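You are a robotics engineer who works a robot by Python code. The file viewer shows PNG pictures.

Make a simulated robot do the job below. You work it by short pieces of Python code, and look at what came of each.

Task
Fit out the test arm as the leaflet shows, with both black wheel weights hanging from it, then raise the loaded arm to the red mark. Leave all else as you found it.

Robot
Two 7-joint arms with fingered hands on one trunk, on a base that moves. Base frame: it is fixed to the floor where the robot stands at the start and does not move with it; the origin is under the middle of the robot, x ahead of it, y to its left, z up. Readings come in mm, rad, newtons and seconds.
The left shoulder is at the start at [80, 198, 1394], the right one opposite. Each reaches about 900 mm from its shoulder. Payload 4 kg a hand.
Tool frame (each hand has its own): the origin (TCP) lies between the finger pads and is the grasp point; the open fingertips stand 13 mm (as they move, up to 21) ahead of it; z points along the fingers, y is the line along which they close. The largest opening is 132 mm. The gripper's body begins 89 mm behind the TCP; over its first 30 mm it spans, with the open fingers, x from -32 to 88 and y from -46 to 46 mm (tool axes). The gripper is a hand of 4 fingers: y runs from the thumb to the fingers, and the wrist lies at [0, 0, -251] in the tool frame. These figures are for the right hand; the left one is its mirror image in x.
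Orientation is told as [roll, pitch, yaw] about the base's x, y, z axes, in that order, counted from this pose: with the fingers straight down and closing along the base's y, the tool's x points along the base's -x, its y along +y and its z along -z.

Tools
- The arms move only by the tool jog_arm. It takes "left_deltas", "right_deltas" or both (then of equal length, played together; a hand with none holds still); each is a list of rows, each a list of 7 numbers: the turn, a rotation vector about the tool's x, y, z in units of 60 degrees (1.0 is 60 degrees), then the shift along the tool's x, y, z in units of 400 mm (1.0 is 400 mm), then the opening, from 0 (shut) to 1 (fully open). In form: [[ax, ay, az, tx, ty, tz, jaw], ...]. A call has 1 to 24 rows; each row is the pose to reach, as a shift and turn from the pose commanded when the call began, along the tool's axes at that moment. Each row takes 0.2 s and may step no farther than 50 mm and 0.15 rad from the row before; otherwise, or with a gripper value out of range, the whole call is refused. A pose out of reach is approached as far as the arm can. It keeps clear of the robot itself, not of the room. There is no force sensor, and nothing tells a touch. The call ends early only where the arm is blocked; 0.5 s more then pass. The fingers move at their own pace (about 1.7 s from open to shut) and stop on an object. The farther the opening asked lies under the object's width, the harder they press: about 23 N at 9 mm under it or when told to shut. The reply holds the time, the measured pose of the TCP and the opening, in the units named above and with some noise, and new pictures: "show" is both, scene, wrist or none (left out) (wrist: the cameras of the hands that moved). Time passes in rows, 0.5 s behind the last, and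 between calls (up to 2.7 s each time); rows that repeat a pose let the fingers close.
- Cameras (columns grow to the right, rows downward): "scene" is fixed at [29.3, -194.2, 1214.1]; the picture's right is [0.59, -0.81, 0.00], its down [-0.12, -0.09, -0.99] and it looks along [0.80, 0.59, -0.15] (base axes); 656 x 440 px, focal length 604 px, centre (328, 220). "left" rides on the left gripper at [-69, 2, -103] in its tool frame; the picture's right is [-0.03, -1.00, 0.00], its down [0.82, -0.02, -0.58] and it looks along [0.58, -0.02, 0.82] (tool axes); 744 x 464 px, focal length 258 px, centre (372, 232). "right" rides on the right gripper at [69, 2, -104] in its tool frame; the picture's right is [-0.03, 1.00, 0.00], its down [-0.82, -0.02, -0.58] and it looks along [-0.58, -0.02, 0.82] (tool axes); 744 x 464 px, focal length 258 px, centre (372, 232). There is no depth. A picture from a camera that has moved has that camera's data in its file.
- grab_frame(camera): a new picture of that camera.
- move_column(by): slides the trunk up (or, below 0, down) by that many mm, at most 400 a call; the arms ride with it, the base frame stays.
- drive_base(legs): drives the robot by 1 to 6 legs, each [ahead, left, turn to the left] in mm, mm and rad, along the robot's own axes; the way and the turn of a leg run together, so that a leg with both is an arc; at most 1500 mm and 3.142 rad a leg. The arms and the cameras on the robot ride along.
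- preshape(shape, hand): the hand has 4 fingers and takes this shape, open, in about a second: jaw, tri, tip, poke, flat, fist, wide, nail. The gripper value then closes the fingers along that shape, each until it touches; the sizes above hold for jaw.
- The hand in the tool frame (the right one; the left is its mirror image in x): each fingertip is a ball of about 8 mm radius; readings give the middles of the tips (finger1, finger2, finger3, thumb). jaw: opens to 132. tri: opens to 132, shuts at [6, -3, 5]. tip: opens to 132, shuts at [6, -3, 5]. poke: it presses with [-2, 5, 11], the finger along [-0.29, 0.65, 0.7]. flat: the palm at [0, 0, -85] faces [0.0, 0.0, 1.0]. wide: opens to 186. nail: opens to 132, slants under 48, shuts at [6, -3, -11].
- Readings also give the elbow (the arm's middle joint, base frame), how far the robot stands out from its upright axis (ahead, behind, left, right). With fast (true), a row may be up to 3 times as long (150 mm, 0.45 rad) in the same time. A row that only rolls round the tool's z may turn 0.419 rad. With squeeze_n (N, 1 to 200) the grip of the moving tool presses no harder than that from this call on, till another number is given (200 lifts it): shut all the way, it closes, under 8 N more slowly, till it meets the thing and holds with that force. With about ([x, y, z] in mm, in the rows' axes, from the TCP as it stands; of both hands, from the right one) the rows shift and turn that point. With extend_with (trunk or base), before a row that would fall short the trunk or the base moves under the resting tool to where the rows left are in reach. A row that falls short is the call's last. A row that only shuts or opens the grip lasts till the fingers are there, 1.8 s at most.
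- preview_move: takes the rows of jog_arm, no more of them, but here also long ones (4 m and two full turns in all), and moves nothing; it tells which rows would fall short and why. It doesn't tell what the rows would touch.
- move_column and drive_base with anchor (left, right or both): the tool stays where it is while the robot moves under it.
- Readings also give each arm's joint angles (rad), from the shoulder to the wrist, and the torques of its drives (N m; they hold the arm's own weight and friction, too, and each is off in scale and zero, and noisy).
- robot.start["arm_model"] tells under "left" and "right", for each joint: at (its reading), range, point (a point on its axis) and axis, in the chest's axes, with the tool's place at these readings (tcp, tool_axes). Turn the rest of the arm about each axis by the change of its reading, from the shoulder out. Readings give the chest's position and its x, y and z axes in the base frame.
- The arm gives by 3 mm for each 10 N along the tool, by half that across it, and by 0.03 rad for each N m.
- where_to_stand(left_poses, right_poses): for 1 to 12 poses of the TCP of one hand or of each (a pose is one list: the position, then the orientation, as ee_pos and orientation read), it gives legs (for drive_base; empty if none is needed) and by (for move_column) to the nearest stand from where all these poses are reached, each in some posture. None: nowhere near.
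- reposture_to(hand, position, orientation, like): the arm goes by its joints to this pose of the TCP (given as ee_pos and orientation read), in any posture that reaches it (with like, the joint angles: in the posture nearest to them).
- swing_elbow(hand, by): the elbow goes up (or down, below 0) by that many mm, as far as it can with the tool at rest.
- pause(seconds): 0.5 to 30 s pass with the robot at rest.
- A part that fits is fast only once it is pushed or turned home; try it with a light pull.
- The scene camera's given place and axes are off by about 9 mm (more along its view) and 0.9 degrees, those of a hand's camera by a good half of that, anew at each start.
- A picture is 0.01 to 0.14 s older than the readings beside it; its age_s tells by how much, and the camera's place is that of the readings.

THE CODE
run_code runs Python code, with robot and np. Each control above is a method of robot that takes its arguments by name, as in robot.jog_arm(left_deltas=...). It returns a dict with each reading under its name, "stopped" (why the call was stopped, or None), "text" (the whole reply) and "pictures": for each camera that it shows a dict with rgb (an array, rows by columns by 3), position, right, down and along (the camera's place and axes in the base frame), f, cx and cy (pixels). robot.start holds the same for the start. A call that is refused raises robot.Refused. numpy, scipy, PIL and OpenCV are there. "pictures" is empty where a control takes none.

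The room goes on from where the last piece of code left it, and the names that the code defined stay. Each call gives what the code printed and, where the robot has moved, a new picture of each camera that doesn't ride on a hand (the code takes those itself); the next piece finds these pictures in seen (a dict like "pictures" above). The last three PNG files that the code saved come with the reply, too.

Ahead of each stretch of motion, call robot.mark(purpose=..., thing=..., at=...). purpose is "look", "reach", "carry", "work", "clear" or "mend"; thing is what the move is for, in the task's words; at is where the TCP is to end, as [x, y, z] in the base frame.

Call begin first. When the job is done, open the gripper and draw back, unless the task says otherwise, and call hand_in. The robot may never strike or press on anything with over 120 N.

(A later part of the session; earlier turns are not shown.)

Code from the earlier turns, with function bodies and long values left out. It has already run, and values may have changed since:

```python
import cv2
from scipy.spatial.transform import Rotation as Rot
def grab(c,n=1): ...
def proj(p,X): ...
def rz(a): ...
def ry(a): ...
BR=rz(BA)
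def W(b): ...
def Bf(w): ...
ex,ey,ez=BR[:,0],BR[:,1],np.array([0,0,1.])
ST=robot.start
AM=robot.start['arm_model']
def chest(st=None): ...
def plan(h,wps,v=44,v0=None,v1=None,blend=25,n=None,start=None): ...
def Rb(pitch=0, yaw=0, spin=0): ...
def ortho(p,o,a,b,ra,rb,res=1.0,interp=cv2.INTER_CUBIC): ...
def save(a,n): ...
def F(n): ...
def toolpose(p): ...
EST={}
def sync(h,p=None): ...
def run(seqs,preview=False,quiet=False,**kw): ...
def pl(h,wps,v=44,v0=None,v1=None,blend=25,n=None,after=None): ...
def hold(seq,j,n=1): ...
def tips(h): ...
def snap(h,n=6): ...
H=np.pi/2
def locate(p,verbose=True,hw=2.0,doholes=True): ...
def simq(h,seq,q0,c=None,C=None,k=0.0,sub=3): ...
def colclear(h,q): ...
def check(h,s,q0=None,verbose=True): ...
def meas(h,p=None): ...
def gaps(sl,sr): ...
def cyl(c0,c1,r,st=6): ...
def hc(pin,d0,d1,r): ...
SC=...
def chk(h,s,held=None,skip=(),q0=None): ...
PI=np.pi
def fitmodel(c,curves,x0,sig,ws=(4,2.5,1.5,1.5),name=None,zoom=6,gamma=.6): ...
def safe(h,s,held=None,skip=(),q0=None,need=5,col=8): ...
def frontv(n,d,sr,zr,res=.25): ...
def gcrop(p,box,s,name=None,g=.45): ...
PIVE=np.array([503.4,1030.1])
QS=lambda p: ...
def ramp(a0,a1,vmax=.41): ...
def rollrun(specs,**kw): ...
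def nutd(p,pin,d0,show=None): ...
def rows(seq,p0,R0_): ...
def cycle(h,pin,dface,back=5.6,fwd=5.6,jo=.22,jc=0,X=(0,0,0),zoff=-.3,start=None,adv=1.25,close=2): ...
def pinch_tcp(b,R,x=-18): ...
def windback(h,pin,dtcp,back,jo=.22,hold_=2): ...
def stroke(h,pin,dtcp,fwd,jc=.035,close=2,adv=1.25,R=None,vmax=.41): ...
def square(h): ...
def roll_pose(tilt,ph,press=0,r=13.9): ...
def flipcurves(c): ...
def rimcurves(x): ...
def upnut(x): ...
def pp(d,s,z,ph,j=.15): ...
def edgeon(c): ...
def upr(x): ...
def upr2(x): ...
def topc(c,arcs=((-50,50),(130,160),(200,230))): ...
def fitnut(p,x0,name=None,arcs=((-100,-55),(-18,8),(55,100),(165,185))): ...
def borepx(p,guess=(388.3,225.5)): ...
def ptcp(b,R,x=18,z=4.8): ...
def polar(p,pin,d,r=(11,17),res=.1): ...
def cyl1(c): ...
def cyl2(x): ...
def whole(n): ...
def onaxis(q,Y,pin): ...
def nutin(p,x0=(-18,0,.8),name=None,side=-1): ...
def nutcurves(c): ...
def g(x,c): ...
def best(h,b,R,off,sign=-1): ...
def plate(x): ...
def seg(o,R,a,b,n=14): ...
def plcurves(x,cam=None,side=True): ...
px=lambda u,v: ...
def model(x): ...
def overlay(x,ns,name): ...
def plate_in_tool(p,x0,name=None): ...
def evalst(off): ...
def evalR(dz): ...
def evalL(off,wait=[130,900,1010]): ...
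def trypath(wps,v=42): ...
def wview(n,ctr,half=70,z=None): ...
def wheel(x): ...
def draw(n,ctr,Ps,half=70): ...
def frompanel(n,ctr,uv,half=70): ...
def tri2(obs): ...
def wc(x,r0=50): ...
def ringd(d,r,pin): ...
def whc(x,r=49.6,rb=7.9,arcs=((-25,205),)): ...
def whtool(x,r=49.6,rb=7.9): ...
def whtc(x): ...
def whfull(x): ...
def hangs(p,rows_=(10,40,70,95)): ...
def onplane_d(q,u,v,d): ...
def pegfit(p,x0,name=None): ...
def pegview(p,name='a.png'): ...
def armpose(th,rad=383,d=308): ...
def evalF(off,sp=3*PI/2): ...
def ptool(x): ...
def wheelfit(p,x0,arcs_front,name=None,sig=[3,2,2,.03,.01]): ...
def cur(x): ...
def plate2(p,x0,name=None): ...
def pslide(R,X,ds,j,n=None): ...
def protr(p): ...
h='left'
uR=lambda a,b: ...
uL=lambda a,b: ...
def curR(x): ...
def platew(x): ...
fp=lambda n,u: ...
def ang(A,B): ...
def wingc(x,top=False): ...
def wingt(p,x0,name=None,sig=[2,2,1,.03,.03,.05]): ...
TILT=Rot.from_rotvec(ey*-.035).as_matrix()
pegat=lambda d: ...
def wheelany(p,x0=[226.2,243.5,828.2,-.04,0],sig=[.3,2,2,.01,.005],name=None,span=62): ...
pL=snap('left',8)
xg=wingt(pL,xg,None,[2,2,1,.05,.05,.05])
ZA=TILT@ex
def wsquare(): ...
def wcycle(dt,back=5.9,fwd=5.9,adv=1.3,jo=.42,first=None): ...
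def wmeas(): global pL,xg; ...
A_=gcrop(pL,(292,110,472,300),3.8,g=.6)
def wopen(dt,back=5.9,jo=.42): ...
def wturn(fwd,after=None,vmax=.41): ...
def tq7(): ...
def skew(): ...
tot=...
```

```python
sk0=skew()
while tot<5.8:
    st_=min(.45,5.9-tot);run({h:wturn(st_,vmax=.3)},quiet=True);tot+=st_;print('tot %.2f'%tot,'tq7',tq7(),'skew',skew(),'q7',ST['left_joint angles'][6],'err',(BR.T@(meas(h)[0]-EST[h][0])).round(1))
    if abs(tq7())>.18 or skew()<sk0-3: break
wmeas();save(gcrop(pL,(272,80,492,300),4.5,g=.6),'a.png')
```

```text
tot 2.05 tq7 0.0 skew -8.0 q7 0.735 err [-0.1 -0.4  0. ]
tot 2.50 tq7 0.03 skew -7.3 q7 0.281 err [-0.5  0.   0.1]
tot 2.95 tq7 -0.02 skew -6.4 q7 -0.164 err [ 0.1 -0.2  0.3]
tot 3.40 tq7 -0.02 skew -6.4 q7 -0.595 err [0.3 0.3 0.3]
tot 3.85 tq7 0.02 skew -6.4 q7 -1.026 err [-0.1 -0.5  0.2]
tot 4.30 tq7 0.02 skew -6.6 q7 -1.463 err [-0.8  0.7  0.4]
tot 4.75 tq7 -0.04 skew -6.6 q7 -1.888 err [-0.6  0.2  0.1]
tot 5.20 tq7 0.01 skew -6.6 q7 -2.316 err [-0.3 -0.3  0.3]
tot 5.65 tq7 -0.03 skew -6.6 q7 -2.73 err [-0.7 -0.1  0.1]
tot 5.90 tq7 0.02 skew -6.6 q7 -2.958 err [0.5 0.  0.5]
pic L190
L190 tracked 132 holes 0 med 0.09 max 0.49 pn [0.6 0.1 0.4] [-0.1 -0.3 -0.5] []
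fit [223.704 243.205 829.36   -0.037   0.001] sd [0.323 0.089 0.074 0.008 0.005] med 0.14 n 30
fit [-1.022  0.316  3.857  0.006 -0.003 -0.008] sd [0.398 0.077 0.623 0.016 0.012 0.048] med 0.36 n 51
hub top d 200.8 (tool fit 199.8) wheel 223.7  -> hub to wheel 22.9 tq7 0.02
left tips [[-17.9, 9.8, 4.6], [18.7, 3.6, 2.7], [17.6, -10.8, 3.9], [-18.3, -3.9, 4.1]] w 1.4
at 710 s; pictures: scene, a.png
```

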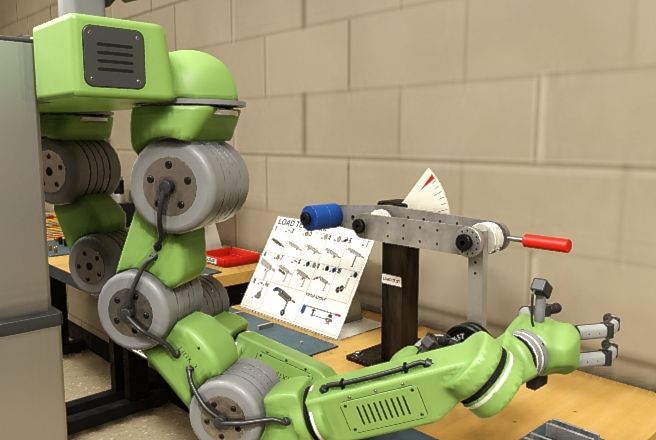

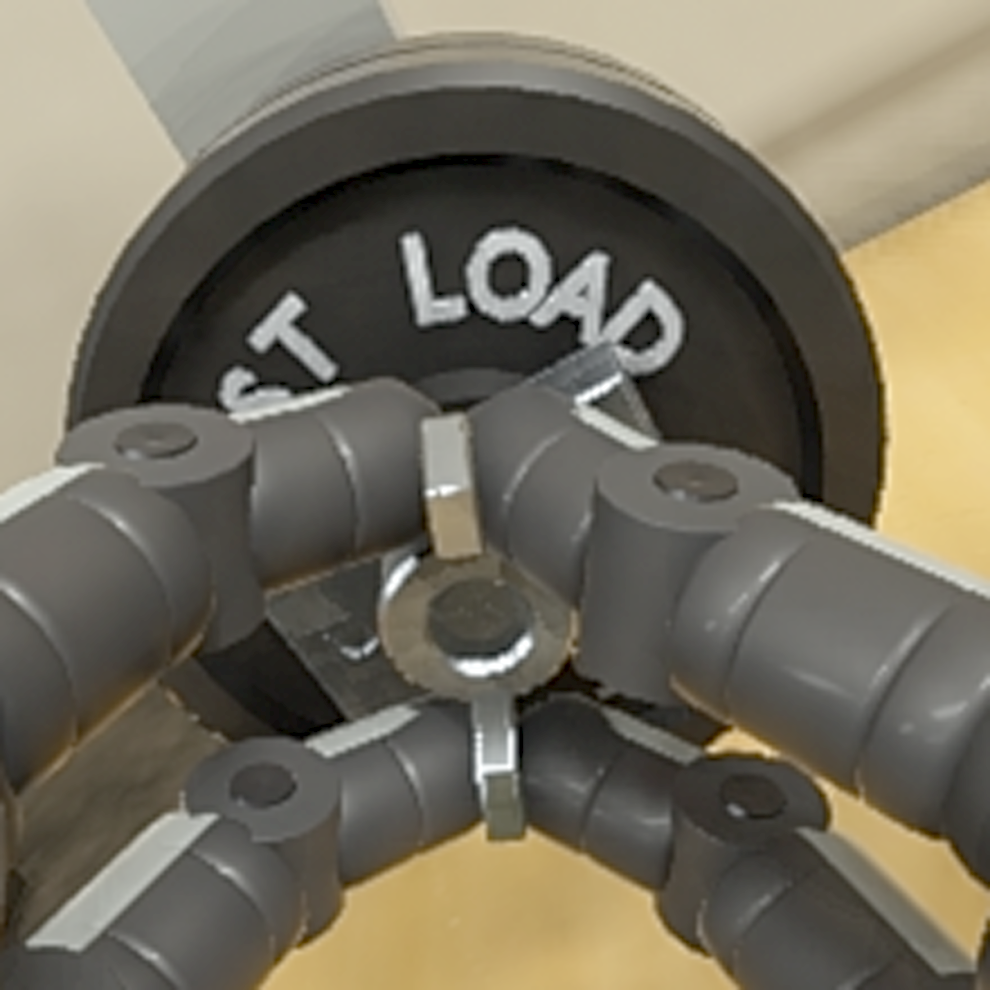

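```python
s=wopen(196.0,back=3.32);s=s+[s[-1]]
run({h:wturn(.5,s,vmax=.3)});tot=.5;sk0=skew();print('tot',tot,'tq7',tq7(),'skew',sk0)
while tot<3.2 and abs(tq7())<.18:
    st_=min(.47,3.3-tot);run({h:wturn(st_,vmax=.3)},quiet=True);tot+=st_;print('tot %.2f'%tot,'tq7',tq7(),'skew',skew(),'q7',ST['left_joint angles'][6],'err',(BR.T@(meas(h)[0]-EST[h][0])).round(1))
    if abs(tq7())>.18 or skew()<sk0-3: break
wmeas();save(gcrop(pL,(272,80,492,300),4.5,g=.6),'a.png')
```

```text
left at [196.3 243.8 828.4] err [0.2 0.3 0.5] rot [ 7.  4. -2.] grip 7.8 q [-1.12  0.52  0.15  0.77 -1.29 -1.35 -0.3 ] t 717.5
tot 0.5 tq7 0.03 skew 0.0
tot 0.97 tq7 -0.04 skew -0.6 q7 -0.75 err [0.6 0.6 0.3]
tot 1.44 tq7 -0.09 skew -1.0 q7 -1.208 err [0.  0.8 0.7]
tot 1.91 tq7 -0.18 skew -1.1 q7 -1.648 err [-0.3  0.8  0.3]
pic L191
no landmarks
fit [222.847 244.492 828.874  -0.03    0.001] sd [0.313 0.117 0.092 0.008 0.005] med 0.15 n 28
fit [-0.693 -0.196  2.064 -0.001  0.001  0.013] sd [0.366 0.078 0.573 0.014 0.013 0.048] med 0.25 n 52
hub top d 199.3 (tool fit 198.1) wheel 222.8  -> hub to wheel 23.5 tq7 -0.18
left tips [[-17.8, 7.1, 2.7], [18.1, 4.8, 3.8], [18.4, -7.3, 4.4], [-18.7, -7.4, 2.8]] w 7.3
at 720 s; pictures: scene, a.png
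```

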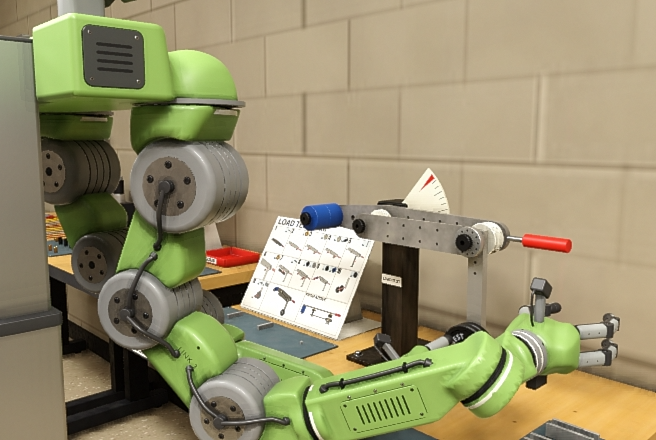

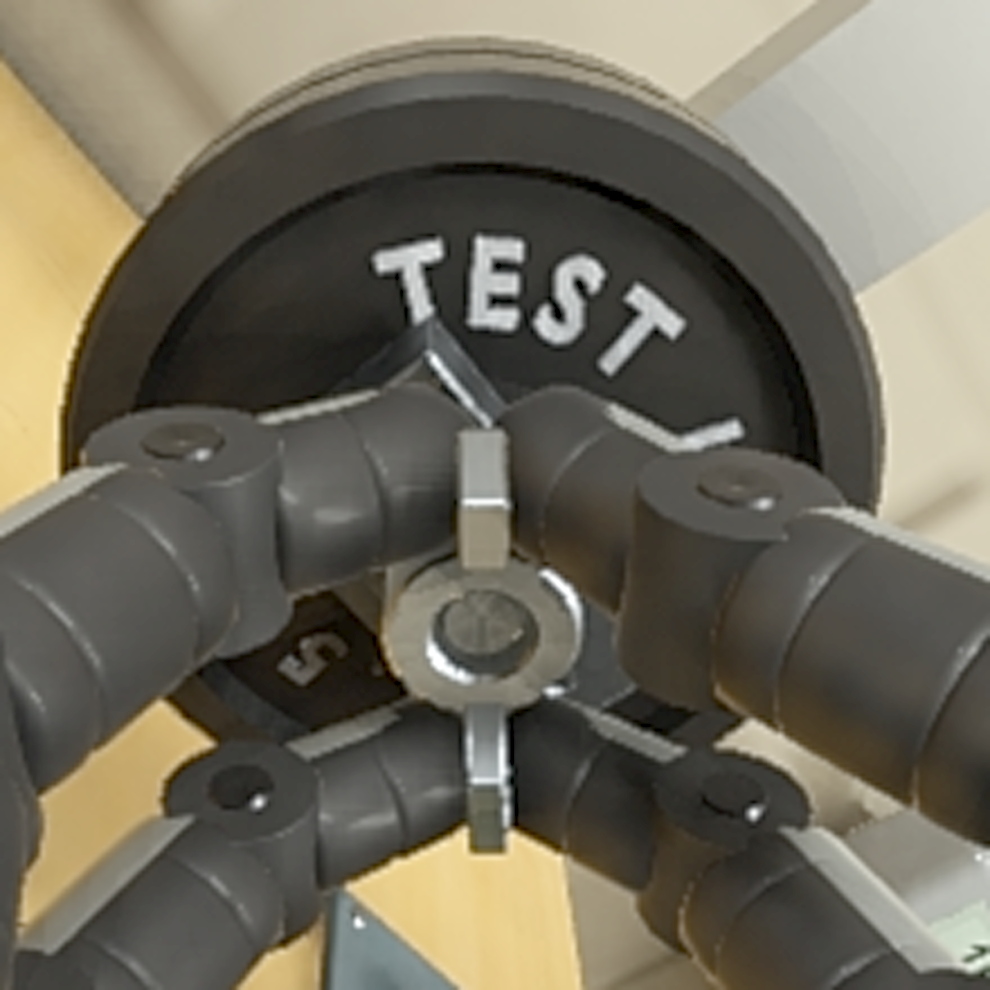

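```python
while tot<3.2:
    st_=min(.26,3.25-tot);run({h:wturn(st_,vmax=.2)},quiet=True);tot+=st_;print('tot %.2f'%tot,'tq7',tq7(),'skew',skew(),'q7',ST['left_joint angles'][6],'err',(BR.T@(meas(h)[0]-EST[h][0])).round(1))
    if abs(tq7())>.45 or skew()<-6: break
wmeas();save(gcrop(pL,(272,80,492,300),4.5,g=.6),'a.png')
```

```text
tot 2.17 tq7 -0.33 skew -3.4 q7 -1.881 err [ 0.3 -0.  -0.1]
tot 2.43 tq7 -0.23 skew -2.7 q7 -2.136 err [0.2 0.3 0.1]
tot 2.69 tq7 -0.35 skew -3.5 q7 -2.377 err [-1.2  1.1  0.7]
tot 2.95 tq7 -0.44 skew -5.4 q7 -2.602 err [0.2 0.2 0.3]
tot 3.21 tq7 -0.66 skew -8.1 q7 -2.838 err [-0.3  1.   0.4]
pic L192
L192 tracked 70 holes 0 med 0.06 max 0.25 pn [-0.   0.3  0.2] [-0.  -0.4 -0.1] []
fit [225.205 245.469 829.133  -0.04    0.001] sd [0.365 0.094 0.087 0.009 0.004] med 0.14 n 30
fit [-0.869  0.844  2.225 -0.007 -0.028 -0.004] sd [0.352 0.066 0.55  0.013 0.011 0.048] med 0.24 n 51
hub top d 201.5 (tool fit 198.9) wheel 225.2  -> hub to wheel 23.7 tq7 -0.66
left tips [[-17.7, 12.2, 3.7], [18.5, 4.7, 2.9], [18.1, -11.7, 4.0], [-18.4, -3.0, 1.6]] w 5.0
at 725 s; pictures: scene, a.png
```

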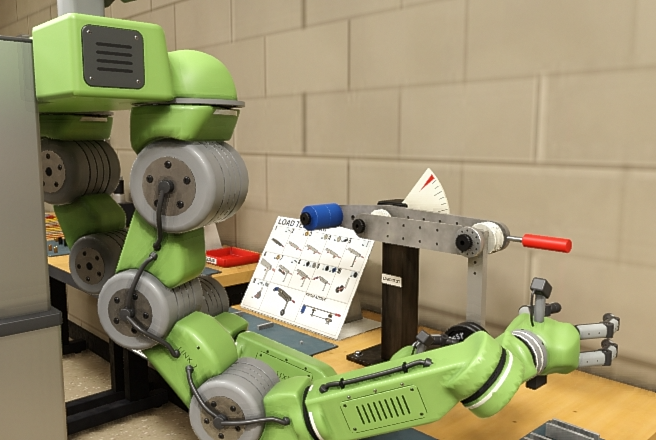

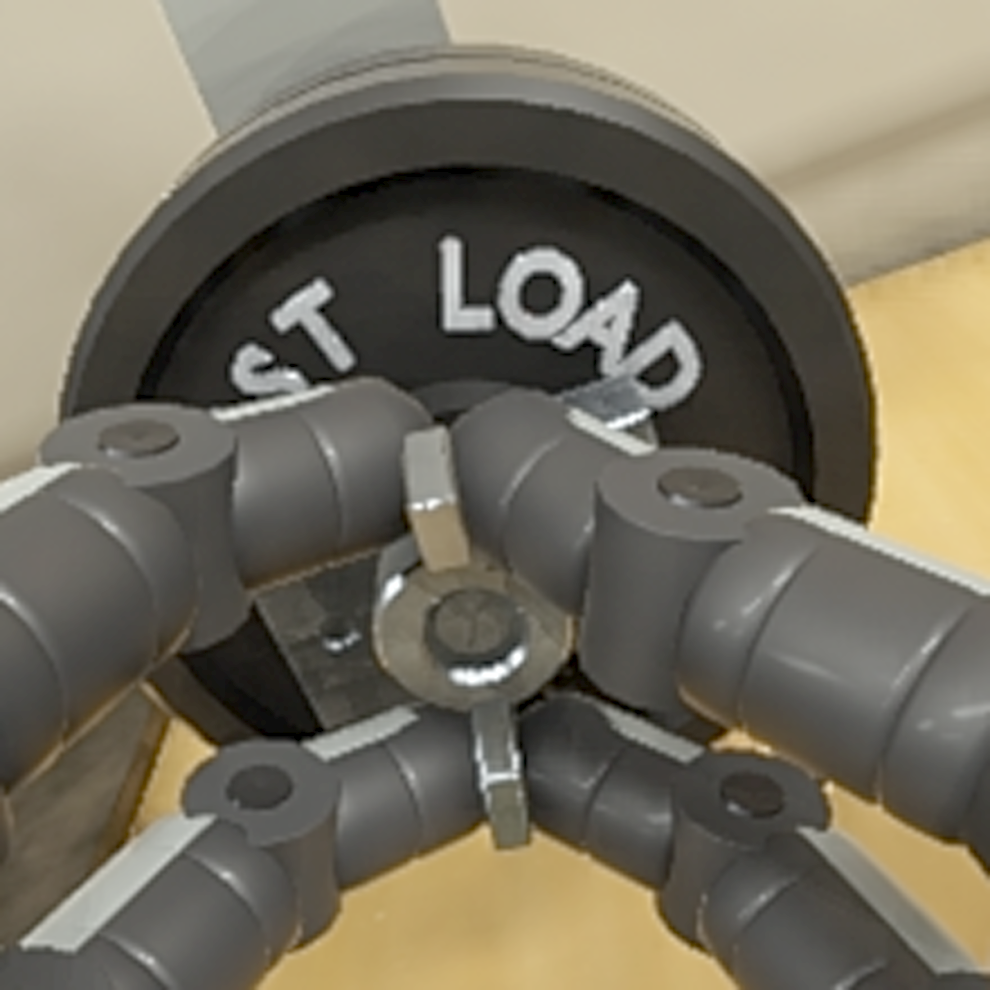

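```python
names=[n for n in globals() if isinstance(globals()[n],dict) and 'rgb' in globals()[n] and globals()[n].get('name')==n]
def seers(b,mx=14):
    out=[]
    for n in names:
        try:q=F(n)
        except Exception: continue
        X=W(b);v=X-q['position']
        if v@q['along']>0:
            u=proj(q,X);Hh,Ww=q['rgb'].shape[:2]
            if 30<u[0]<Ww-30 and 30<u[1]<Hh-30: out.append((round(np.linalg.norm(v)),n,Bf(q['position']).round().tolist()))
    return sorted(out)[:mx]
cs=seers([325,430,1110],24);print(cs)
ims=[]
for _,n,_p in cs:
    im=ortho(F(n),W([325,503.4,1030.1]),-ey,-ez,(-80,190),(-180,40),res=1.17).copy();cv2.putText(im,n,(3,14),0,.5,(255,0,255),1);ims.append(im)
save(np.vstack([np.hstack(ims[i:i+6]) for i in range(0,24,6)]),'a.png')
```

```text
[(214, 'R61', [128.0, 439.0, 1028.0]), (221, 'R60', [120.0, 439.0, 1028.0]), (228, 'L103', [117.0, 522.0, 1093.0]), (228, 'L105', [115.0, 517.0, 1094.0]), (230, 'R59', [111.0, 439.0, 1028.0]), (231, 'L104', [116.0, 525.0, 1092.0]), (234, 'L102', [115.0, 532.0, 1089.0]), (234, 'L78', [113.0, 527.0, 1091.0]), (234, 'L99', [115.0, 532.0, 1090.0]), (236, 'L87', [113.0, 533.0, 1090.0]), (237, 'L82', [112.0, 533.0, 1089.0]), (240, 'L76', [111.0, 537.0, 1087.0]), (241, 'L77', [111.0, 537.0, 1088.0]), (242, 'R58', [98.0, 439.0, 1027.0]), (268, 'L101', [115.0, 510.0, 964.0]), (273, 'R57', [84.0, 438.0, 981.0]), (279, 'R66', [116.0, 246.0, 1096.0]), (292, 'R64', [98.0, 247.0, 1098.0]), (297, 'R16', [91.0, 247.0, 1097.0]), (297, 'R26', [91.0, 247.0, 1098.0]), (298, 'R29', [91.0, 246.0, 1096.0]), (302, 'R18', [86.0, 247.0, 1096.0]), (302, 'R23', [85.0, 247.0, 1096.0]), (302, 'R31', [86.0, 247.0, 1096.0])]
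at 725 s; pictures: a.png
```

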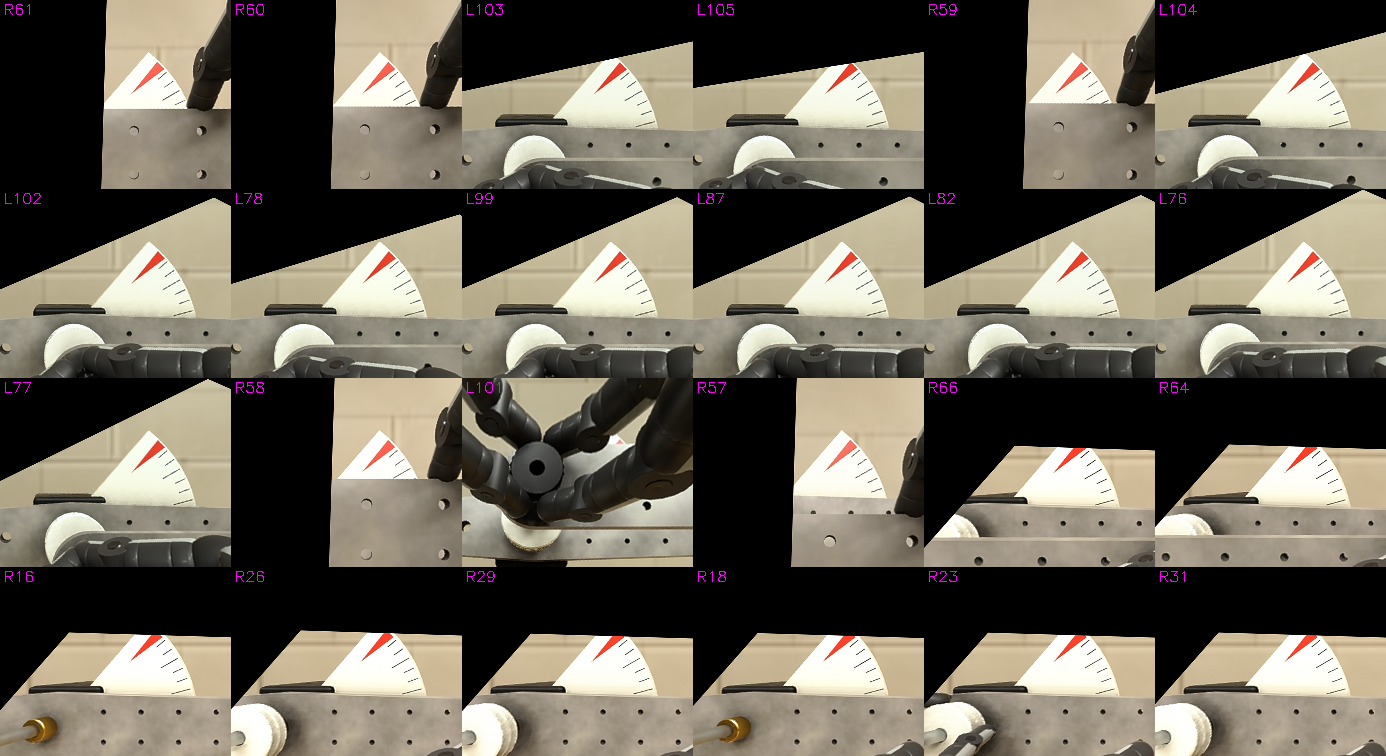

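```python
ims=[]
for n in('L102','R57'):
    im=ortho(F(n),W([325,503.4,1030.1]),-ey,-ez,(-60,160),(-140,30),res=.32).copy()
    o_=(int(60/.32),int(140/.32))
    for a in range(0,56,5): cv2.line(im,(int(o_[0]+143/.32*np.cos(np.radians(a))),int(o_[1]-143/.32*np.sin(np.radians(a)))),(int(o_[0]+155/.32*np.cos(np.radians(a))),int(o_[1]-155/.32*np.sin(np.radians(a)))),(0,0,255),1)
    cv2.line(im,o_,(int(o_[0]+90/.32*.7071),int(o_[1]-90/.32*.7071)),(0,0,255),1);ims.append(im)
save(np.hstack(ims),'a.png')
lo_,hi_=np.array([359,704.]),np.array([506,967.]);up=(hi_-lo_)/np.linalg.norm(hi_-lo_);upv=ex*up[0]+ez*up[1]
cs=seers([385,790,750],12);print(cs);ims=[]
for _,n,_p in cs:
    im=ortho(F(n),W([359,0,704]),-ey,-upv,(-1000,-705),(-135,5),res=.64).copy();cv2.putText(im,n,(3,14),0,.5,(255,0,255),1);ims.append(im)
save(np.vstack([np.hstack(ims[i:i+3]) for i in range(0,12,3)]),'b.png')
```

```text
[(197, 'L106', [242.0, 845.0, 875.0]), (226, 'L178', [182.0, 858.0, 824.0]), (233, 'L177', [185.0, 857.0, 849.0]), (235, 'L179', [181.0, 858.0, 846.0]), (286, 'L126', [250.0, 1011.0, 871.0]), (307, 'L3', [197.0, 915.0, 957.0]), (333, 'L150', [85.0, 654.0, 803.0]), (360, 'L65', [49.0, 704.0, 848.0]), (375, 'L133', [240.0, 1123.0, 844.0]), (376, 'L149', [85.0, 654.0, 933.0]), (378, 'L131', [241.0, 1125.0, 848.0]), (425, 'L69', [42.0, 588.0, 898.0])]
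at 725 s; pictures: a.png, b.png
```

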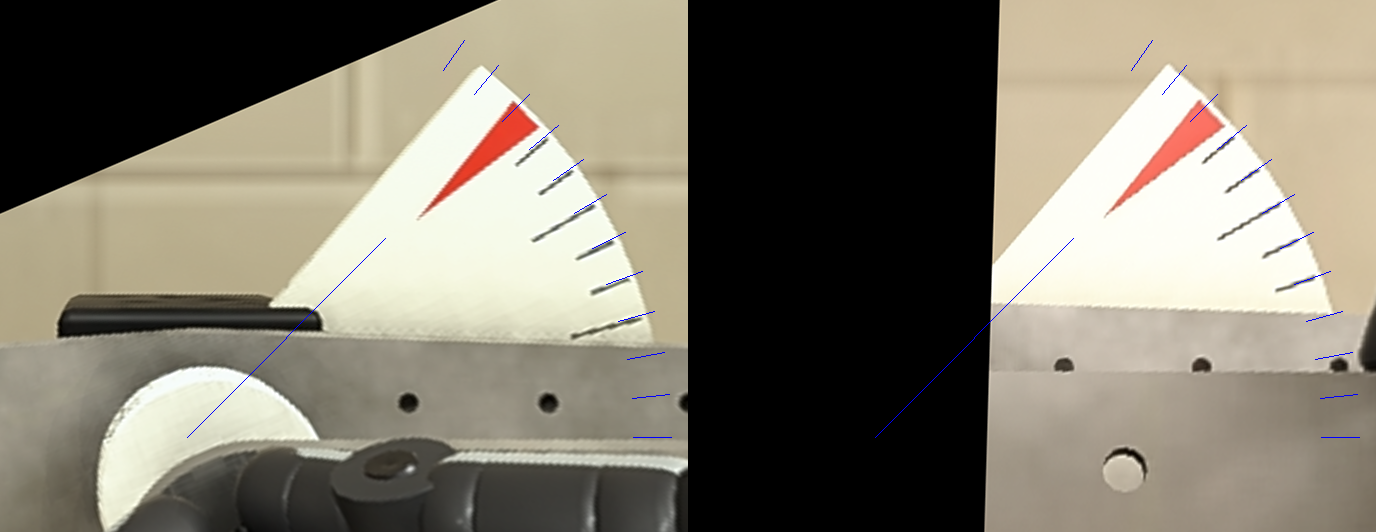

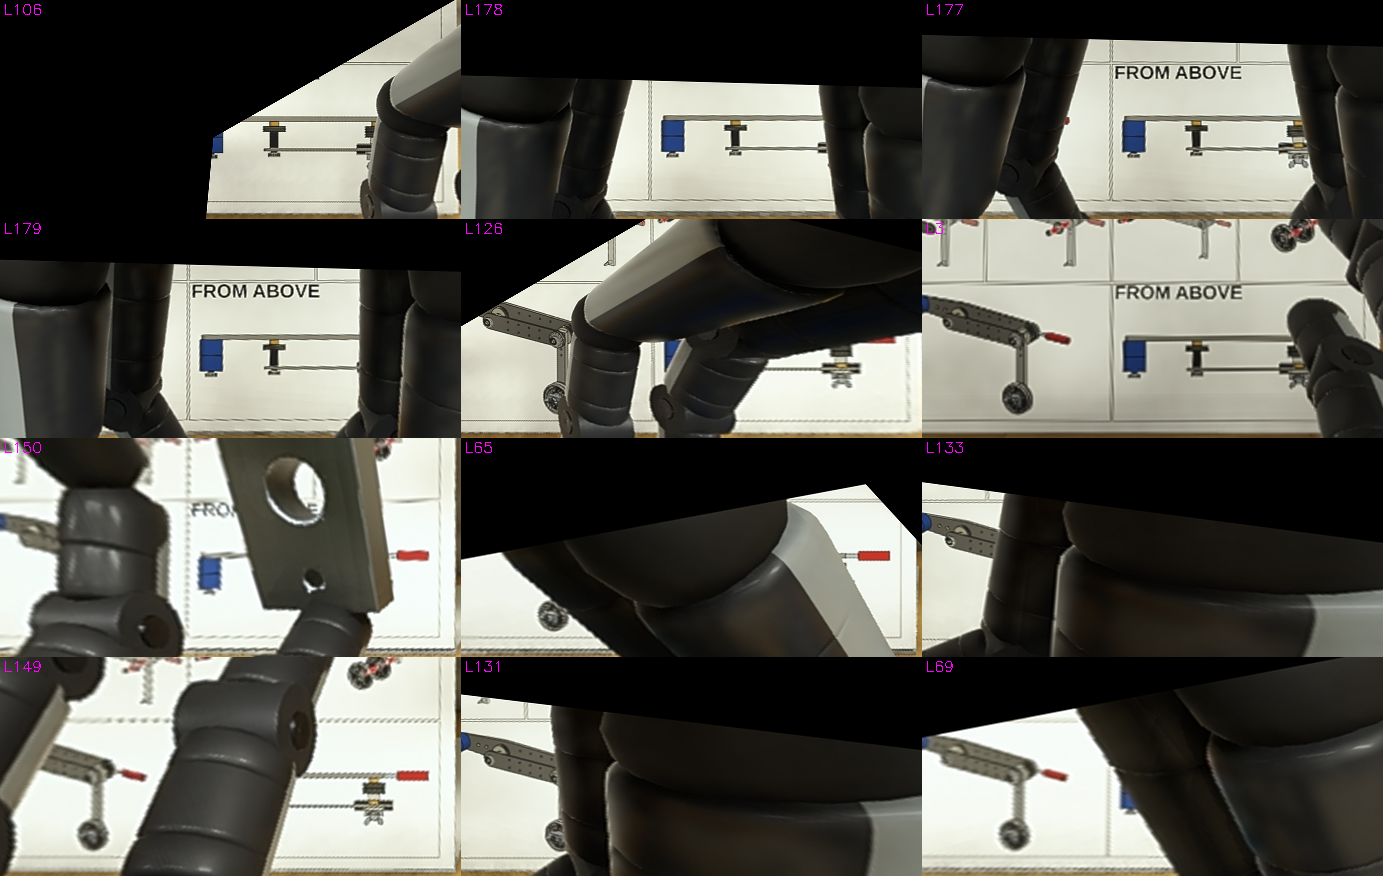

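```python
cs=seers([325,503,1030],60);ims=[]
sel=[n for _,n,p_ in cs if abs(p_[1]-503)>130 or abs(p_[2]-1030)>90][:11];print(sel)
for n in sel:
    im,f=wview(n,[335,503,1035],75);im=cv2.resize(im,(345,345));cv2.putText(im,n,(3,14),0,.5,(255,0,255),1);ims.append(im)
sc_=grab('scene',12);ims.append(cv2.resize(gcrop(sc_,(355,175,435,255),5,g=.5),(345,345)))
while len(ims)<12: ims.append(np.zeros_like(ims[0]))
save(np.vstack([np.hstack(ims[i:i+4]) for i in range(0,12,4)]),'a.png')
```

```text
['L123', 'L124', 'L125', 'L136', 'L166', 'L135', 'L134', 'L129', 'L130', 'L137', 'L138']
at 725 s; pictures: a.png
```

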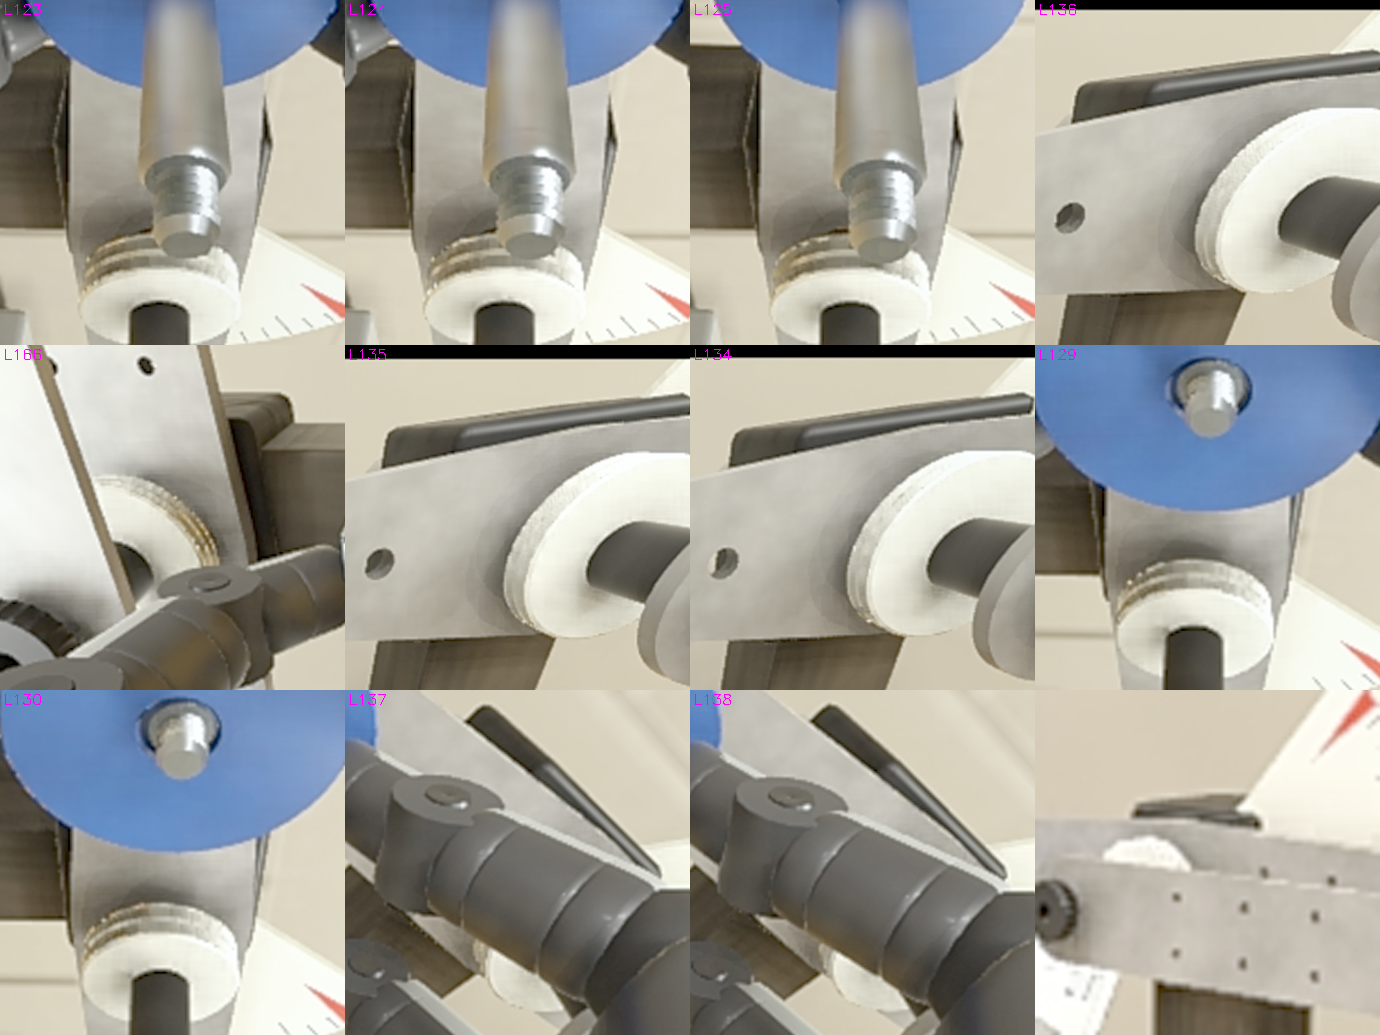

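```python
def hfit(n,x0,name=None):
    q=F(n)
    def cu(x):
        o=W([x[0],x[2],x[1]]);v=q['position']-o;v=v-ey*(v@ey);D=np.linalg.norm(v);v/=D;w=np.cross(ey,v);al=np.arccos(x[3]/D);out=[]
        for sg in(1,-1): out.append((np.linspace(o+ey*12,o+ey*66,14)+x[3]*(np.cos(al)*v+sg*np.sin(al)*w),0))
        return out
    return fitmodel(q,cu,x0,[.01,3,.01,2],ws=(5,3,2,1.5),name=name)
res=[]
for n in('R122','R167','R176','R68'):
    x=hfit(n,[308,1030,82,11]);c_p=Bf(F(n)['position']);res.append((c_p,x))
A=np.array([[-(x[1]-c_p[2])/(x[0]-c_p[0]),1] for c_p,x in res]);b=np.array([x[1]-(x[1]-c_p[2])/(x[0]-c_p[0])*x[0] for c_p,x in res]);print('handle d,z',np.linalg.lstsq(A,b,rcond=None)[0])
im=frontv('R68',308,(50,220),(1000,1060),.2);[cv2.line(im,(int((220-s_)/.2),0),(int((220-s_)/.2),15),(255,0,255),1) for s_ in range(60,220,10)]
im2=frontv('R122',308,(50,220),(1000,1060),.2);save(np.vstack([im,im2]),'a.png')
c,C=chest();qR=np.array(ST['right_joint angles']);lim=np.array(AM['right']['range'])
def evalH(off,sp=3*PI/2,rad=383):
    o=BR@np.array(off,float);c2=c+o;res={};q=qR;cur=(EST['right'][0]+o,EST['right'][1])
    for nm,wps in [('toH',[(W([250,503.4-rad,1030]),Rb(H,0,sp),.5),(W([303,503.4-rad,1030]),Rb(H,0,sp),.5)]),('raise',[(W(armpose(t,rad,303)),Rb(H,0,sp-t),0) for t in (.2,.4,.6,.80)]),('off',[(W(armpose(.8,rad,235)),Rb(H,0,sp-.8),.5)])]:
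        s=plan('right',wps,start=cur);Q=simq('right',s,q,c2,C);q=Q[-1,:7];cur=s[-1][:2]
        res[nm]=(round(min(colclear('right',x) for x in Q)),round(Q[:,7].max()),np.minimum(Q[:,:7]-lim[:,0],lim[:,1]-Q[:,:7]).min(0).round(2).tolist())
    print(off,round(sp,2),res)
for dz in(0,90,160,220): evalH([0,0,dz])
evalH([0,0,160],PI/2);evalH([0,0,90],PI/2)
```

```text
fit [ 308.    1030.169   82.      11.711] sd [0.01  0.085 0.01  0.085] med 0.13 n 24
fit [ 308.    1030.034   82.      11.763] sd [0.01  0.067 0.01  0.067] med 0.13 n 25
fit [ 308.    1029.33    82.      11.696] sd [0.01  0.066 0.01  0.066] med 0.14 n 24
fit [ 308.    1030.329   82.      11.623] sd [0.01  0.101 0.01  0.097] med 0.12 n 24
handle d,z [ 309.755 1029.925]
[0, 0, 0] 4.71 {'toH': (10, 0, [0.88, 0.53, 0.21, 0.97, 1.17, 1.63, 0.51]), 'raise': (40, 0, [1.36, 0.74, 0.04, 0.96, 1.74, 1.52, 0.37]), 'off': (91, 0, [1.59, 1.07, 0.02, 1.02, 2.11, 1.31, 0.29])}
[0, 0, 90] 4.71 {'toH': (12, 0, [0.88, 0.55, 0.4, 0.95, 1.16, 1.63, 0.85]), 'raise': (33, 0, [1.36, 0.69, 0.04, 0.95, 1.53, 1.75, 0.53]), 'off': (26, 0, [1.59, 0.67, 0.03, 1.1, 2.18, 1.61, 0.48])}
[0, 0, 160] 4.71 {'toH': (21, 0, [0.88, 0.62, 0.59, 0.92, 1.16, 1.63, 1.13]), 'raise': (21, 0, [1.35, 0.62, 0.05, 0.93, 1.31, 1.97, 0.68]), 'off': (-9, 0, [1.59, 0.4, 0.04, 1.06, 2.21, 1.88, 0.67])}
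[0, 0, 220] 4.71 {'toH': (25, 0, [0.88, 0.69, 0.73, 0.87, 1.0, 1.63, 1.39]), 'raise': (3, 0, [1.35, 0.52, 0.05, 0.89, 1.08, 2.17, 0.84]), 'off': (-22, 0, [1.59, 0.24, 0.05, 1.09, 2.17, 2.1, 0.84])}
[0, 0, 160] 1.57 {'toH': (34, 0, [0.88, 0.79, 0.76, 1.03, 1.16, 1.63, 1.98]), 'raise': (78, 0, [1.36, 0.98, 0.63, 0.94, 1.52, 1.7, 2.03]), 'off': (51, 0, [1.59, 0.83, 0.57, 0.72, 2.18, 1.6, 2.36])}
[0, 0, 90] 1.57 {'toH': (34, 0, [0.88, 0.79, 0.75, 0.96, 1.16, 1.63, 2.31]), 'raise': (83, 0, [1.36, 1.01, 0.57, 0.99, 1.72, 1.5, 2.34]), 'off': (82, 0, [1.59, 1.02, 0.47, 0.81, 2.12, 1.37, 2.49])}
at 725 s; pictures: a.png
```

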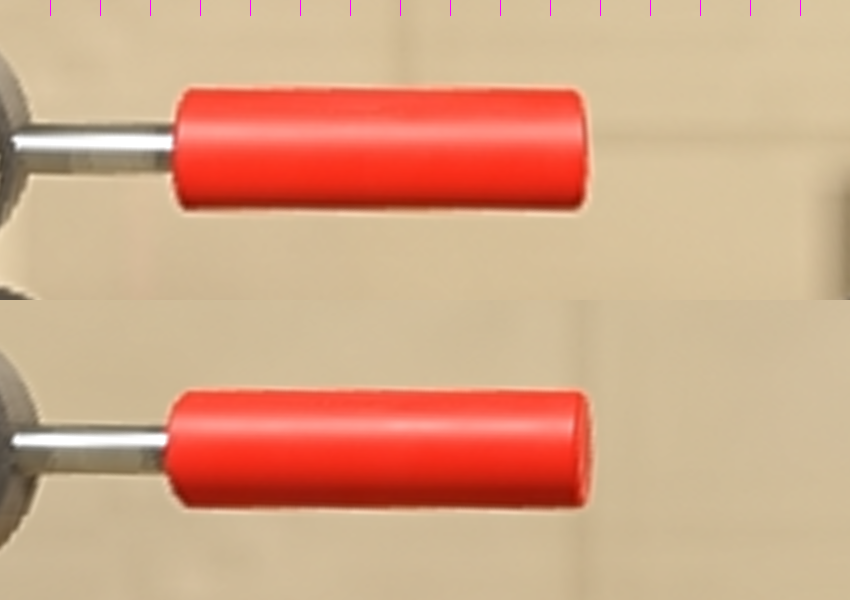

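```python
SC['handle']=cyl([309,103,1030],[309,184,1030],12);SC['wingOn']=hc([243.5,828],189,213,26)
RAD=370.;SPH=3*PI/2
def hpose(th,d=306.,rad=RAD): return W([d,PIVE[0]-rad*np.cos(th),PIVE[1]+rad*np.sin(th)]),Rb(H,0,SPH-th)
p0,R=EST['left'];Rr=R@rz(-.2)
sl=[(p0,R@rz(-.1),0),(p0-ey*.8,Rr,0)]+[(p0-ey*.8,Rr,.36)]*3
sl=pl('left',[(W([165,243.5,827]),Rr,.36)],v=12,v0=4,v1=14,after=sl)
sl=pl('left',[(W([152,300,840]),Rb(H,0,6.0),.36),(W([150,620,900]),Rb(1.4,0,5.0),.36)],v=42,v0=16,v1=8,after=sl)
sr=[(EST['right'][0],EST['right'][1],.45)]*8
sr=pl('right',[(W([215,100,1015]),Rb(H,0,4.4),.45),(hpose(0,255)[0],Rb(H,0,SPH),.45),(hpose(0,272)[0],Rb(H,0,SPH),.45)],v=40,v0=12,v1=6,after=sr)
print(len(sl),len(sr));chk('left',sl[4:],skip=());Q=chk('right',sr);gaps(sl,sr)
s3=pl('right',[(hpose(0)[0],hpose(0)[1],.45)],v=12,after=sr)+[(*hpose(t),0) for t in np.linspace(0,.8,12)]
s3+=[(*hpose(.8,d),.45) for d in(280,250,220)]
run({'right':s3[8:]},preview=True)
```

```text
24 24
left check: column 72.0 end q [-0.46 -1.05  1.06  1.8  -0.69 -0.73 -2.38] margins [0.69 0.1  0.6  0.34 1.53 1.43 0.32] miss 0.0 min|q6| 0.73
  near: {'hangerOn': (23, 'finger', 0), 'wOn': (16, 'finger', 0), 'plateOn': (6, 'finger', 0), 'wingOn': (2, 'finger', 2)} of 20
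right check: column 2.0 end q [ 0.53 -0.58  1.45  1.14  1.17 -0.8   2.51] margins [0.86 0.5  0.2  1.1  1.15 1.61 0.49] miss 0.0 min|q6| 0.8
  near: {} of 24
left check: column 72.0 end q [-0.46 -1.05  1.06  1.8  -0.69 -0.73 -2.38] margins [0.69 0.1  0.6  0.32 1.52 1.43 0.25] miss 0.0 min|q6| 0.73
right check: column 2.0 end q [ 0.53 -0.58  1.45  1.14  1.17 -0.8   2.51] margins [0.86 0.5  0.2  1.1  1.15 1.61 0.49] miss 0.0 min|q6| 0.8
gaps [164, 163, 163, 163, 163, 161, 154, 146, 137, 137, 136, 137, 138, 143, 156, 174, 194, 218, 244, 272, 302, 330, 349, 355]
36 rows: every row is in reach
at 725 s; pictures: scene
```

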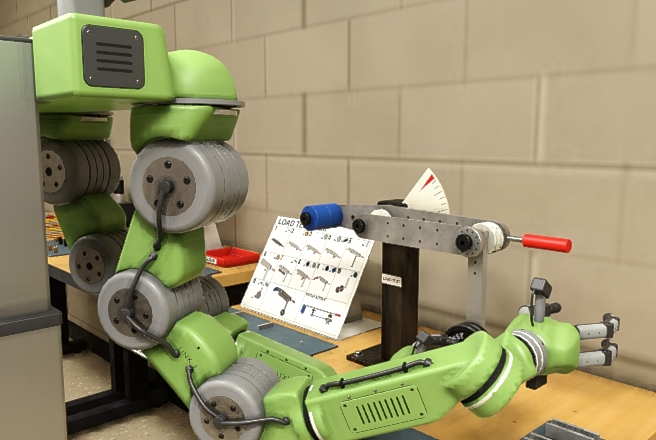

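```python
RAD=373.;YAW=.14
def hpose(th,d=306.,rad=RAD): return W([d,PIVE[0]-rad*np.cos(th),PIVE[1]+rad*np.sin(th)]),Rb(H,0,PI/2-th)@ry(YAW)
print((BR.T@hpose(0)[1]).round(2))
Ph,Rh=hpose(0)
sr=[(EST['right'][0],EST['right'][1],.45)]*8
sr=pl('right',[(W([205,75,1010]),Rb(H,0,1.95)@ry(.1),.45),(Ph-Rh[:,2]*52,Rh,.45),(Ph-Rh[:,2]*32,Rh,.45)],v=40,v0=12,v1=6,after=sr)
Q=chk('right',sr);gaps(sl,sr)
s3=pl('right',[(Ph,Rh,.45)],v=12,after=sr);chk('right',s3[len(sr):],q0=Q[-1,:7])
s4=s3+[(*hpose(t),0) for t in np.linspace(0,.8,12)]
P8,R8=hpose(.8);s4+=[(P8-R8[:,2]*k,R8,.45) for k in(30,60,90)]
cl,Q4=check('right',s4);print([round(colclear('right',q)) for q in Q4[len(sr):]])
r=run({'right':s4[8:]},preview=True)
```

```text
[[-0.14  0.    0.99]
 [ 0.99  0.    0.14]
 [-0.    1.   -0.  ]]
right check: column 34.0 end q [ 0.62 -0.12  0.79  1.54  1.33 -1.12 -0.45] margins [0.86 0.79 0.74 0.98 1.15 1.61 2.25] miss 0.0 min|q6| 1.12
  near: {} of 24
left check: column 72.0 end q [-0.46 -1.05  1.06  1.8  -0.69 -0.73 -2.38] margins [0.69 0.1  0.6  0.32 1.52 1.43 0.25] miss 0.0 min|q6| 0.73
right check: column 34.0 end q [ 0.62 -0.12  0.79  1.54  1.33 -1.12 -0.45] margins [0.86 0.79 0.74 0.98 1.15 1.61 2.25] miss 0.0 min|q6| 1.12
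gaps [164, 163, 163, 163, 163, 161, 154, 146, 137, 136, 136, 136, 137, 141, 155, 174, 197, 221, 246, 274, 303, 331, 349, 355]
right check: column 87.0 end q [ 0.56 -0.04  0.77  1.46  1.28 -1.06 -0.47] margins [1.26 1.04 0.87 1.04 1.54 1.75 2.53] miss 0.0 min|q6| 1.06
  near: {'handle': (18, 'finger', 3), 'discOn': (23, 'cam', 4)} of 5
right check: column 34.0 end q [ 0.38  0.24  1.35  1.46  1.13 -1.95 -0.2 ] margins [0.86 0.79 0.31 0.98 1.15 0.91 2.25] miss 0.0 min|q6| 1.06
[87, 91, 96, 99, 100, 100, 105, 110, 116, 122, 129, 136, 144, 151, 159, 166, 173, 164, 155, 146]
36 rows: every row is in reach
at 725 s; pictures: scene
```

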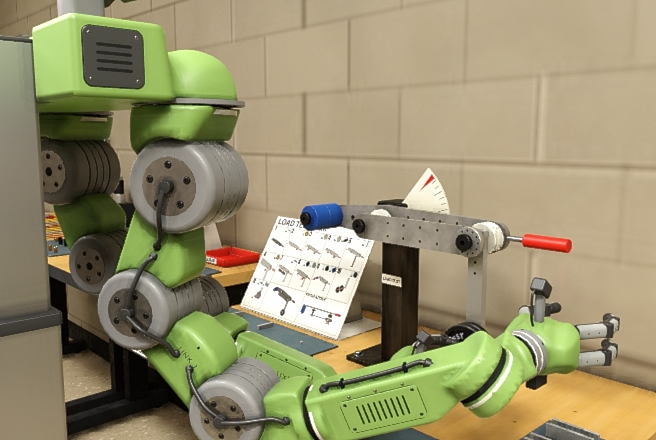

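```python
p0,R=EST['left'];Rr=R@rz(-.2)
sl=[(p0,R@rz(-.1),0),(p0-ey*.8,Rr,0)]+[(p0-ey*.8,Rr,.38)]*3
sl=pl('left',[(W([165,243.5,827]),Rr,.38)],v=12,v0=4,v1=14,after=sl)
sl=pl('left',[(W([152,300,835]),Rb(H,0,6.05),.38),(W([145,530,865]),Rb(H,0,5.0),.38)],v=40,v0=16,v1=8,after=sl)
safe('left',sl[4:],skip=('wingOn',));safe('right',sr);assert gaps(sl,sr)>128
robot.mark(purpose='reach',thing='red handle of the test arm; left hand lets go of the wing nut and withdraws',at=Ph.tolist())
run({'left':sl,'right':sr})
pR=snap('right',8);locate(pR);pL=snap('left',10);locate(pL)
save(np.vstack([gcrop(pR,(0,0,744,464),1.3,g=.7),gcrop(pL,(0,0,744,464),1.3,g=.7)]),'a.png')
```

```text
left check: column 98.0 end q [-0.81 -0.76  0.87  1.56 -1.22 -0.97 -1.74] margins [0.69 0.39 0.76 0.34 1.53 1.43 0.32] miss 0.0 min|q6| 0.97
  near: {'hangerOn': (24, 'finger', 0), 'wOn': (16, 'finger', 0), 'plateOn': (7, 'finger', 0)} of 20
right check: column 34.0 end q [ 0.62 -0.12  0.79  1.54  1.33 -1.12 -0.45] margins [0.86 0.79 0.74 0.98 1.15 1.61 2.25] miss 0.0 min|q6| 1.12
  near: {} of 24
left check: column 98.0 end q [-0.81 -0.76  0.87  1.56 -1.22 -0.97 -1.74] margins [0.69 0.39 0.76 0.32 1.52 1.43 0.25] miss 0.0 min|q6| 0.97
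right check: column 34.0 end q [ 0.62 -0.12  0.79  1.54  1.33 -1.12 -0.45] margins [0.86 0.79 0.74 0.98 1.15 1.61 2.25] miss 0.0 min|q6| 1.12
gaps [164, 163, 163, 163, 163, 161, 154, 146, 137, 137, 137, 138, 140, 146, 157, 169, 183, 200, 217, 234, 252, 270, 280, 285]
left at [144.8 529.5 866.4] err [-0.2 -0.5  1.4] rot [ 1.  7. -5.] grip 50.8 q [-0.82 -0.78  0.89  1.57 -1.21 -0.97 -1.74] t 731.8
right at [ 273.6  127.3 1030.4] err [-0.7  1.3  0.3] rot [-2.  1. -3.] grip 59.2 q [ 0.62 -0.13  0.79  1.56  1.32 -1.13 -0.44] t 731.8
pic R193
R193 tracked 1 holes 0 med 0.07 max 0.07 pn [-0.2  0.1 -0.2] [-0.1 -0.1 -0. ] []
pic L194
L194 tracked 3 holes 0 med 0.10 max 0.13 pn [0.6 0.2 0.1] [ 0.   0.1 -0.2] []
at 732 s; pictures: scene, a.png
```

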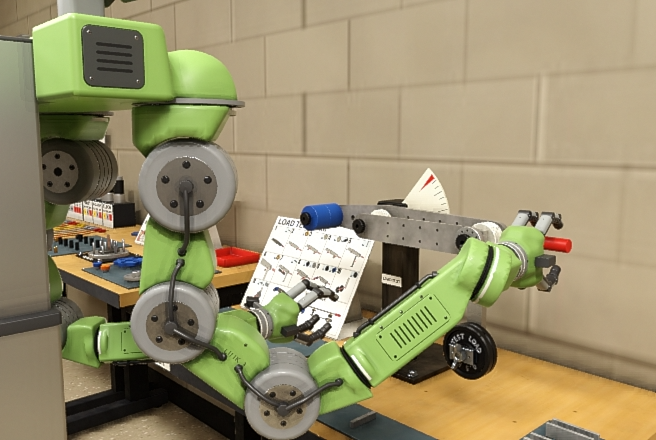

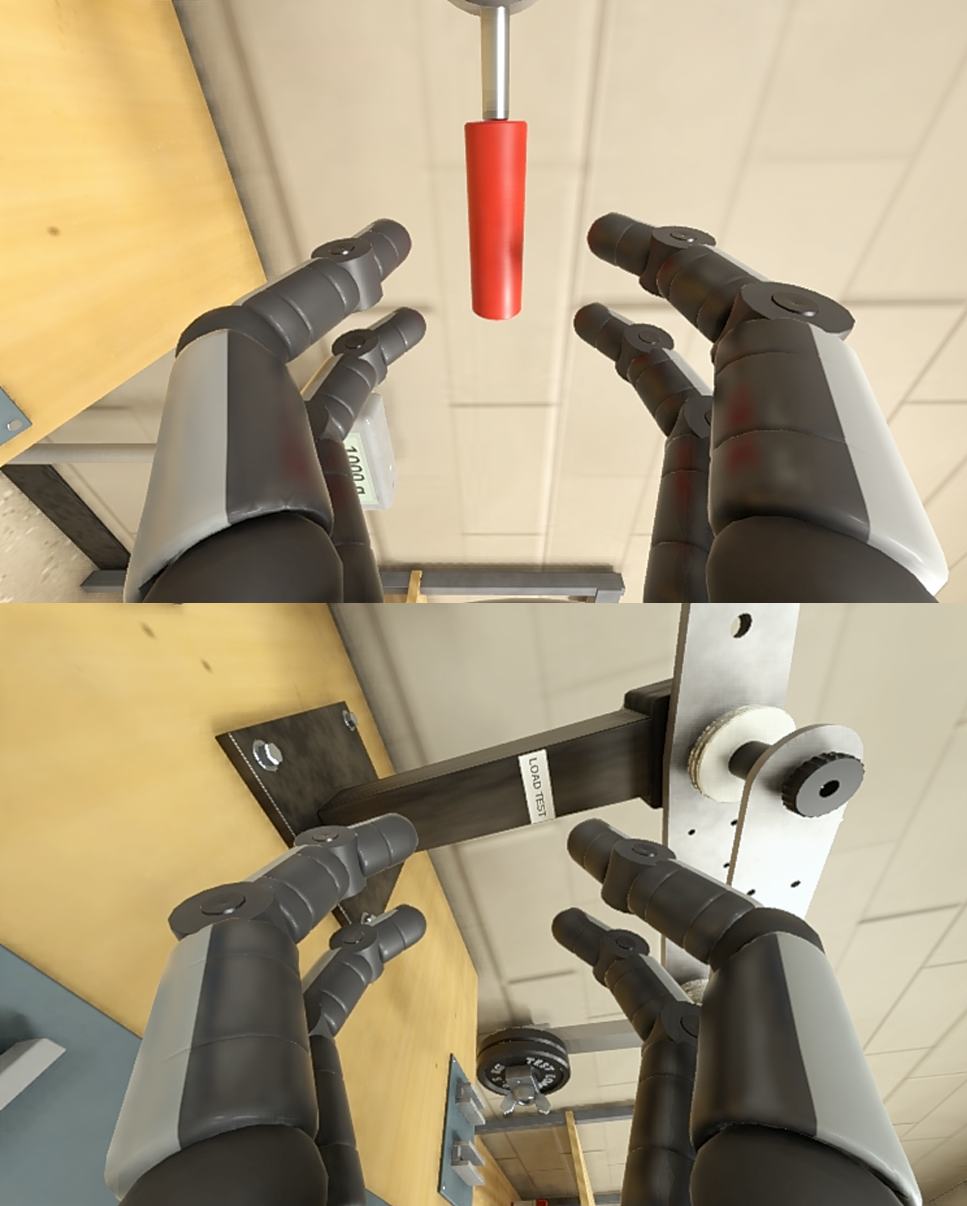

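```python
h='right';x=hfit(pR['name'],[309,1030,103,11.7]);sync(h,pR)
L_before=pL;S_before=grab('scene',12)
s=pl(h,[(Ph,Rh,.36)],v=11,v1=3);s=hold(s,.3);s=hold(s,.18);s=hold(s,0,2)
run({h:s});tips(h);print('tq',ST['right_joint torques'])
TH=np.radians(44.0)
robot.mark(purpose='work',thing='raise the loaded test arm to the red mark by its handle',at=hpose(TH)[0].tolist())
def arcto(t0,t1,stepmax=.035,j=0):
    return [(*hpose(t),j) for t in ramp(t0,t1,stepmax)]
run({h:arcto(0,.10,.02)});tips(h);print('tq',ST['right_joint torques'])
pR=snap('right',4);pL=snap('left',6)
save(np.hstack([gcrop(pR,(232,0,532,300),2,g=.7),gcrop(pL,(444,0,744,300),2,g=.7)]),'a.png')
```

```text
fit [ 309.    1030.483  103.      11.829] sd [0.01  0.056 0.01  0.056] med 0.12 n 28
sync right [-1.1  2.   0.8] [-1.9  0.4 -3.5]
right at [ 307.7  130.2 1029.9] err [ 1.7 -0.2 -0.2] rot [-3.  3. -2.] grip 20.1 q [ 0.56 -0.04  0.76  1.47  1.27 -1.07 -0.46] t 735.1
right tips [[18.3, 17.5, 3.9], [-17.9, 15.7, 4.3], [-17.7, -16.5, 4.4], [18.0, -16.7, 5.3]] w 20.1
tq [0.6, 12.87, 12.62, 7.02, 0.61, 1.11, 0.2]
right at [ 309.3  131.3 1060.8] err [ 3.3 -1.  -6.5] rot [ 1. 15.  6.] grip 21.8 q [ 0.56 -0.01  0.82  1.48  1.23 -1.17 -0.42] t 736.7
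right tips [[17.9, 12.4, 3.0], [-17.4, 10.5, 3.2], [-17.6, -19.6, 5.0], [18.8, -20.2, 4.2]] w 21.8
tq [0.97, 24.53, 23.82, 14.99, 2.53, 5.2, 0.29]
pic R195
pic L196
at 737 s; pictures: scene, a.png
```

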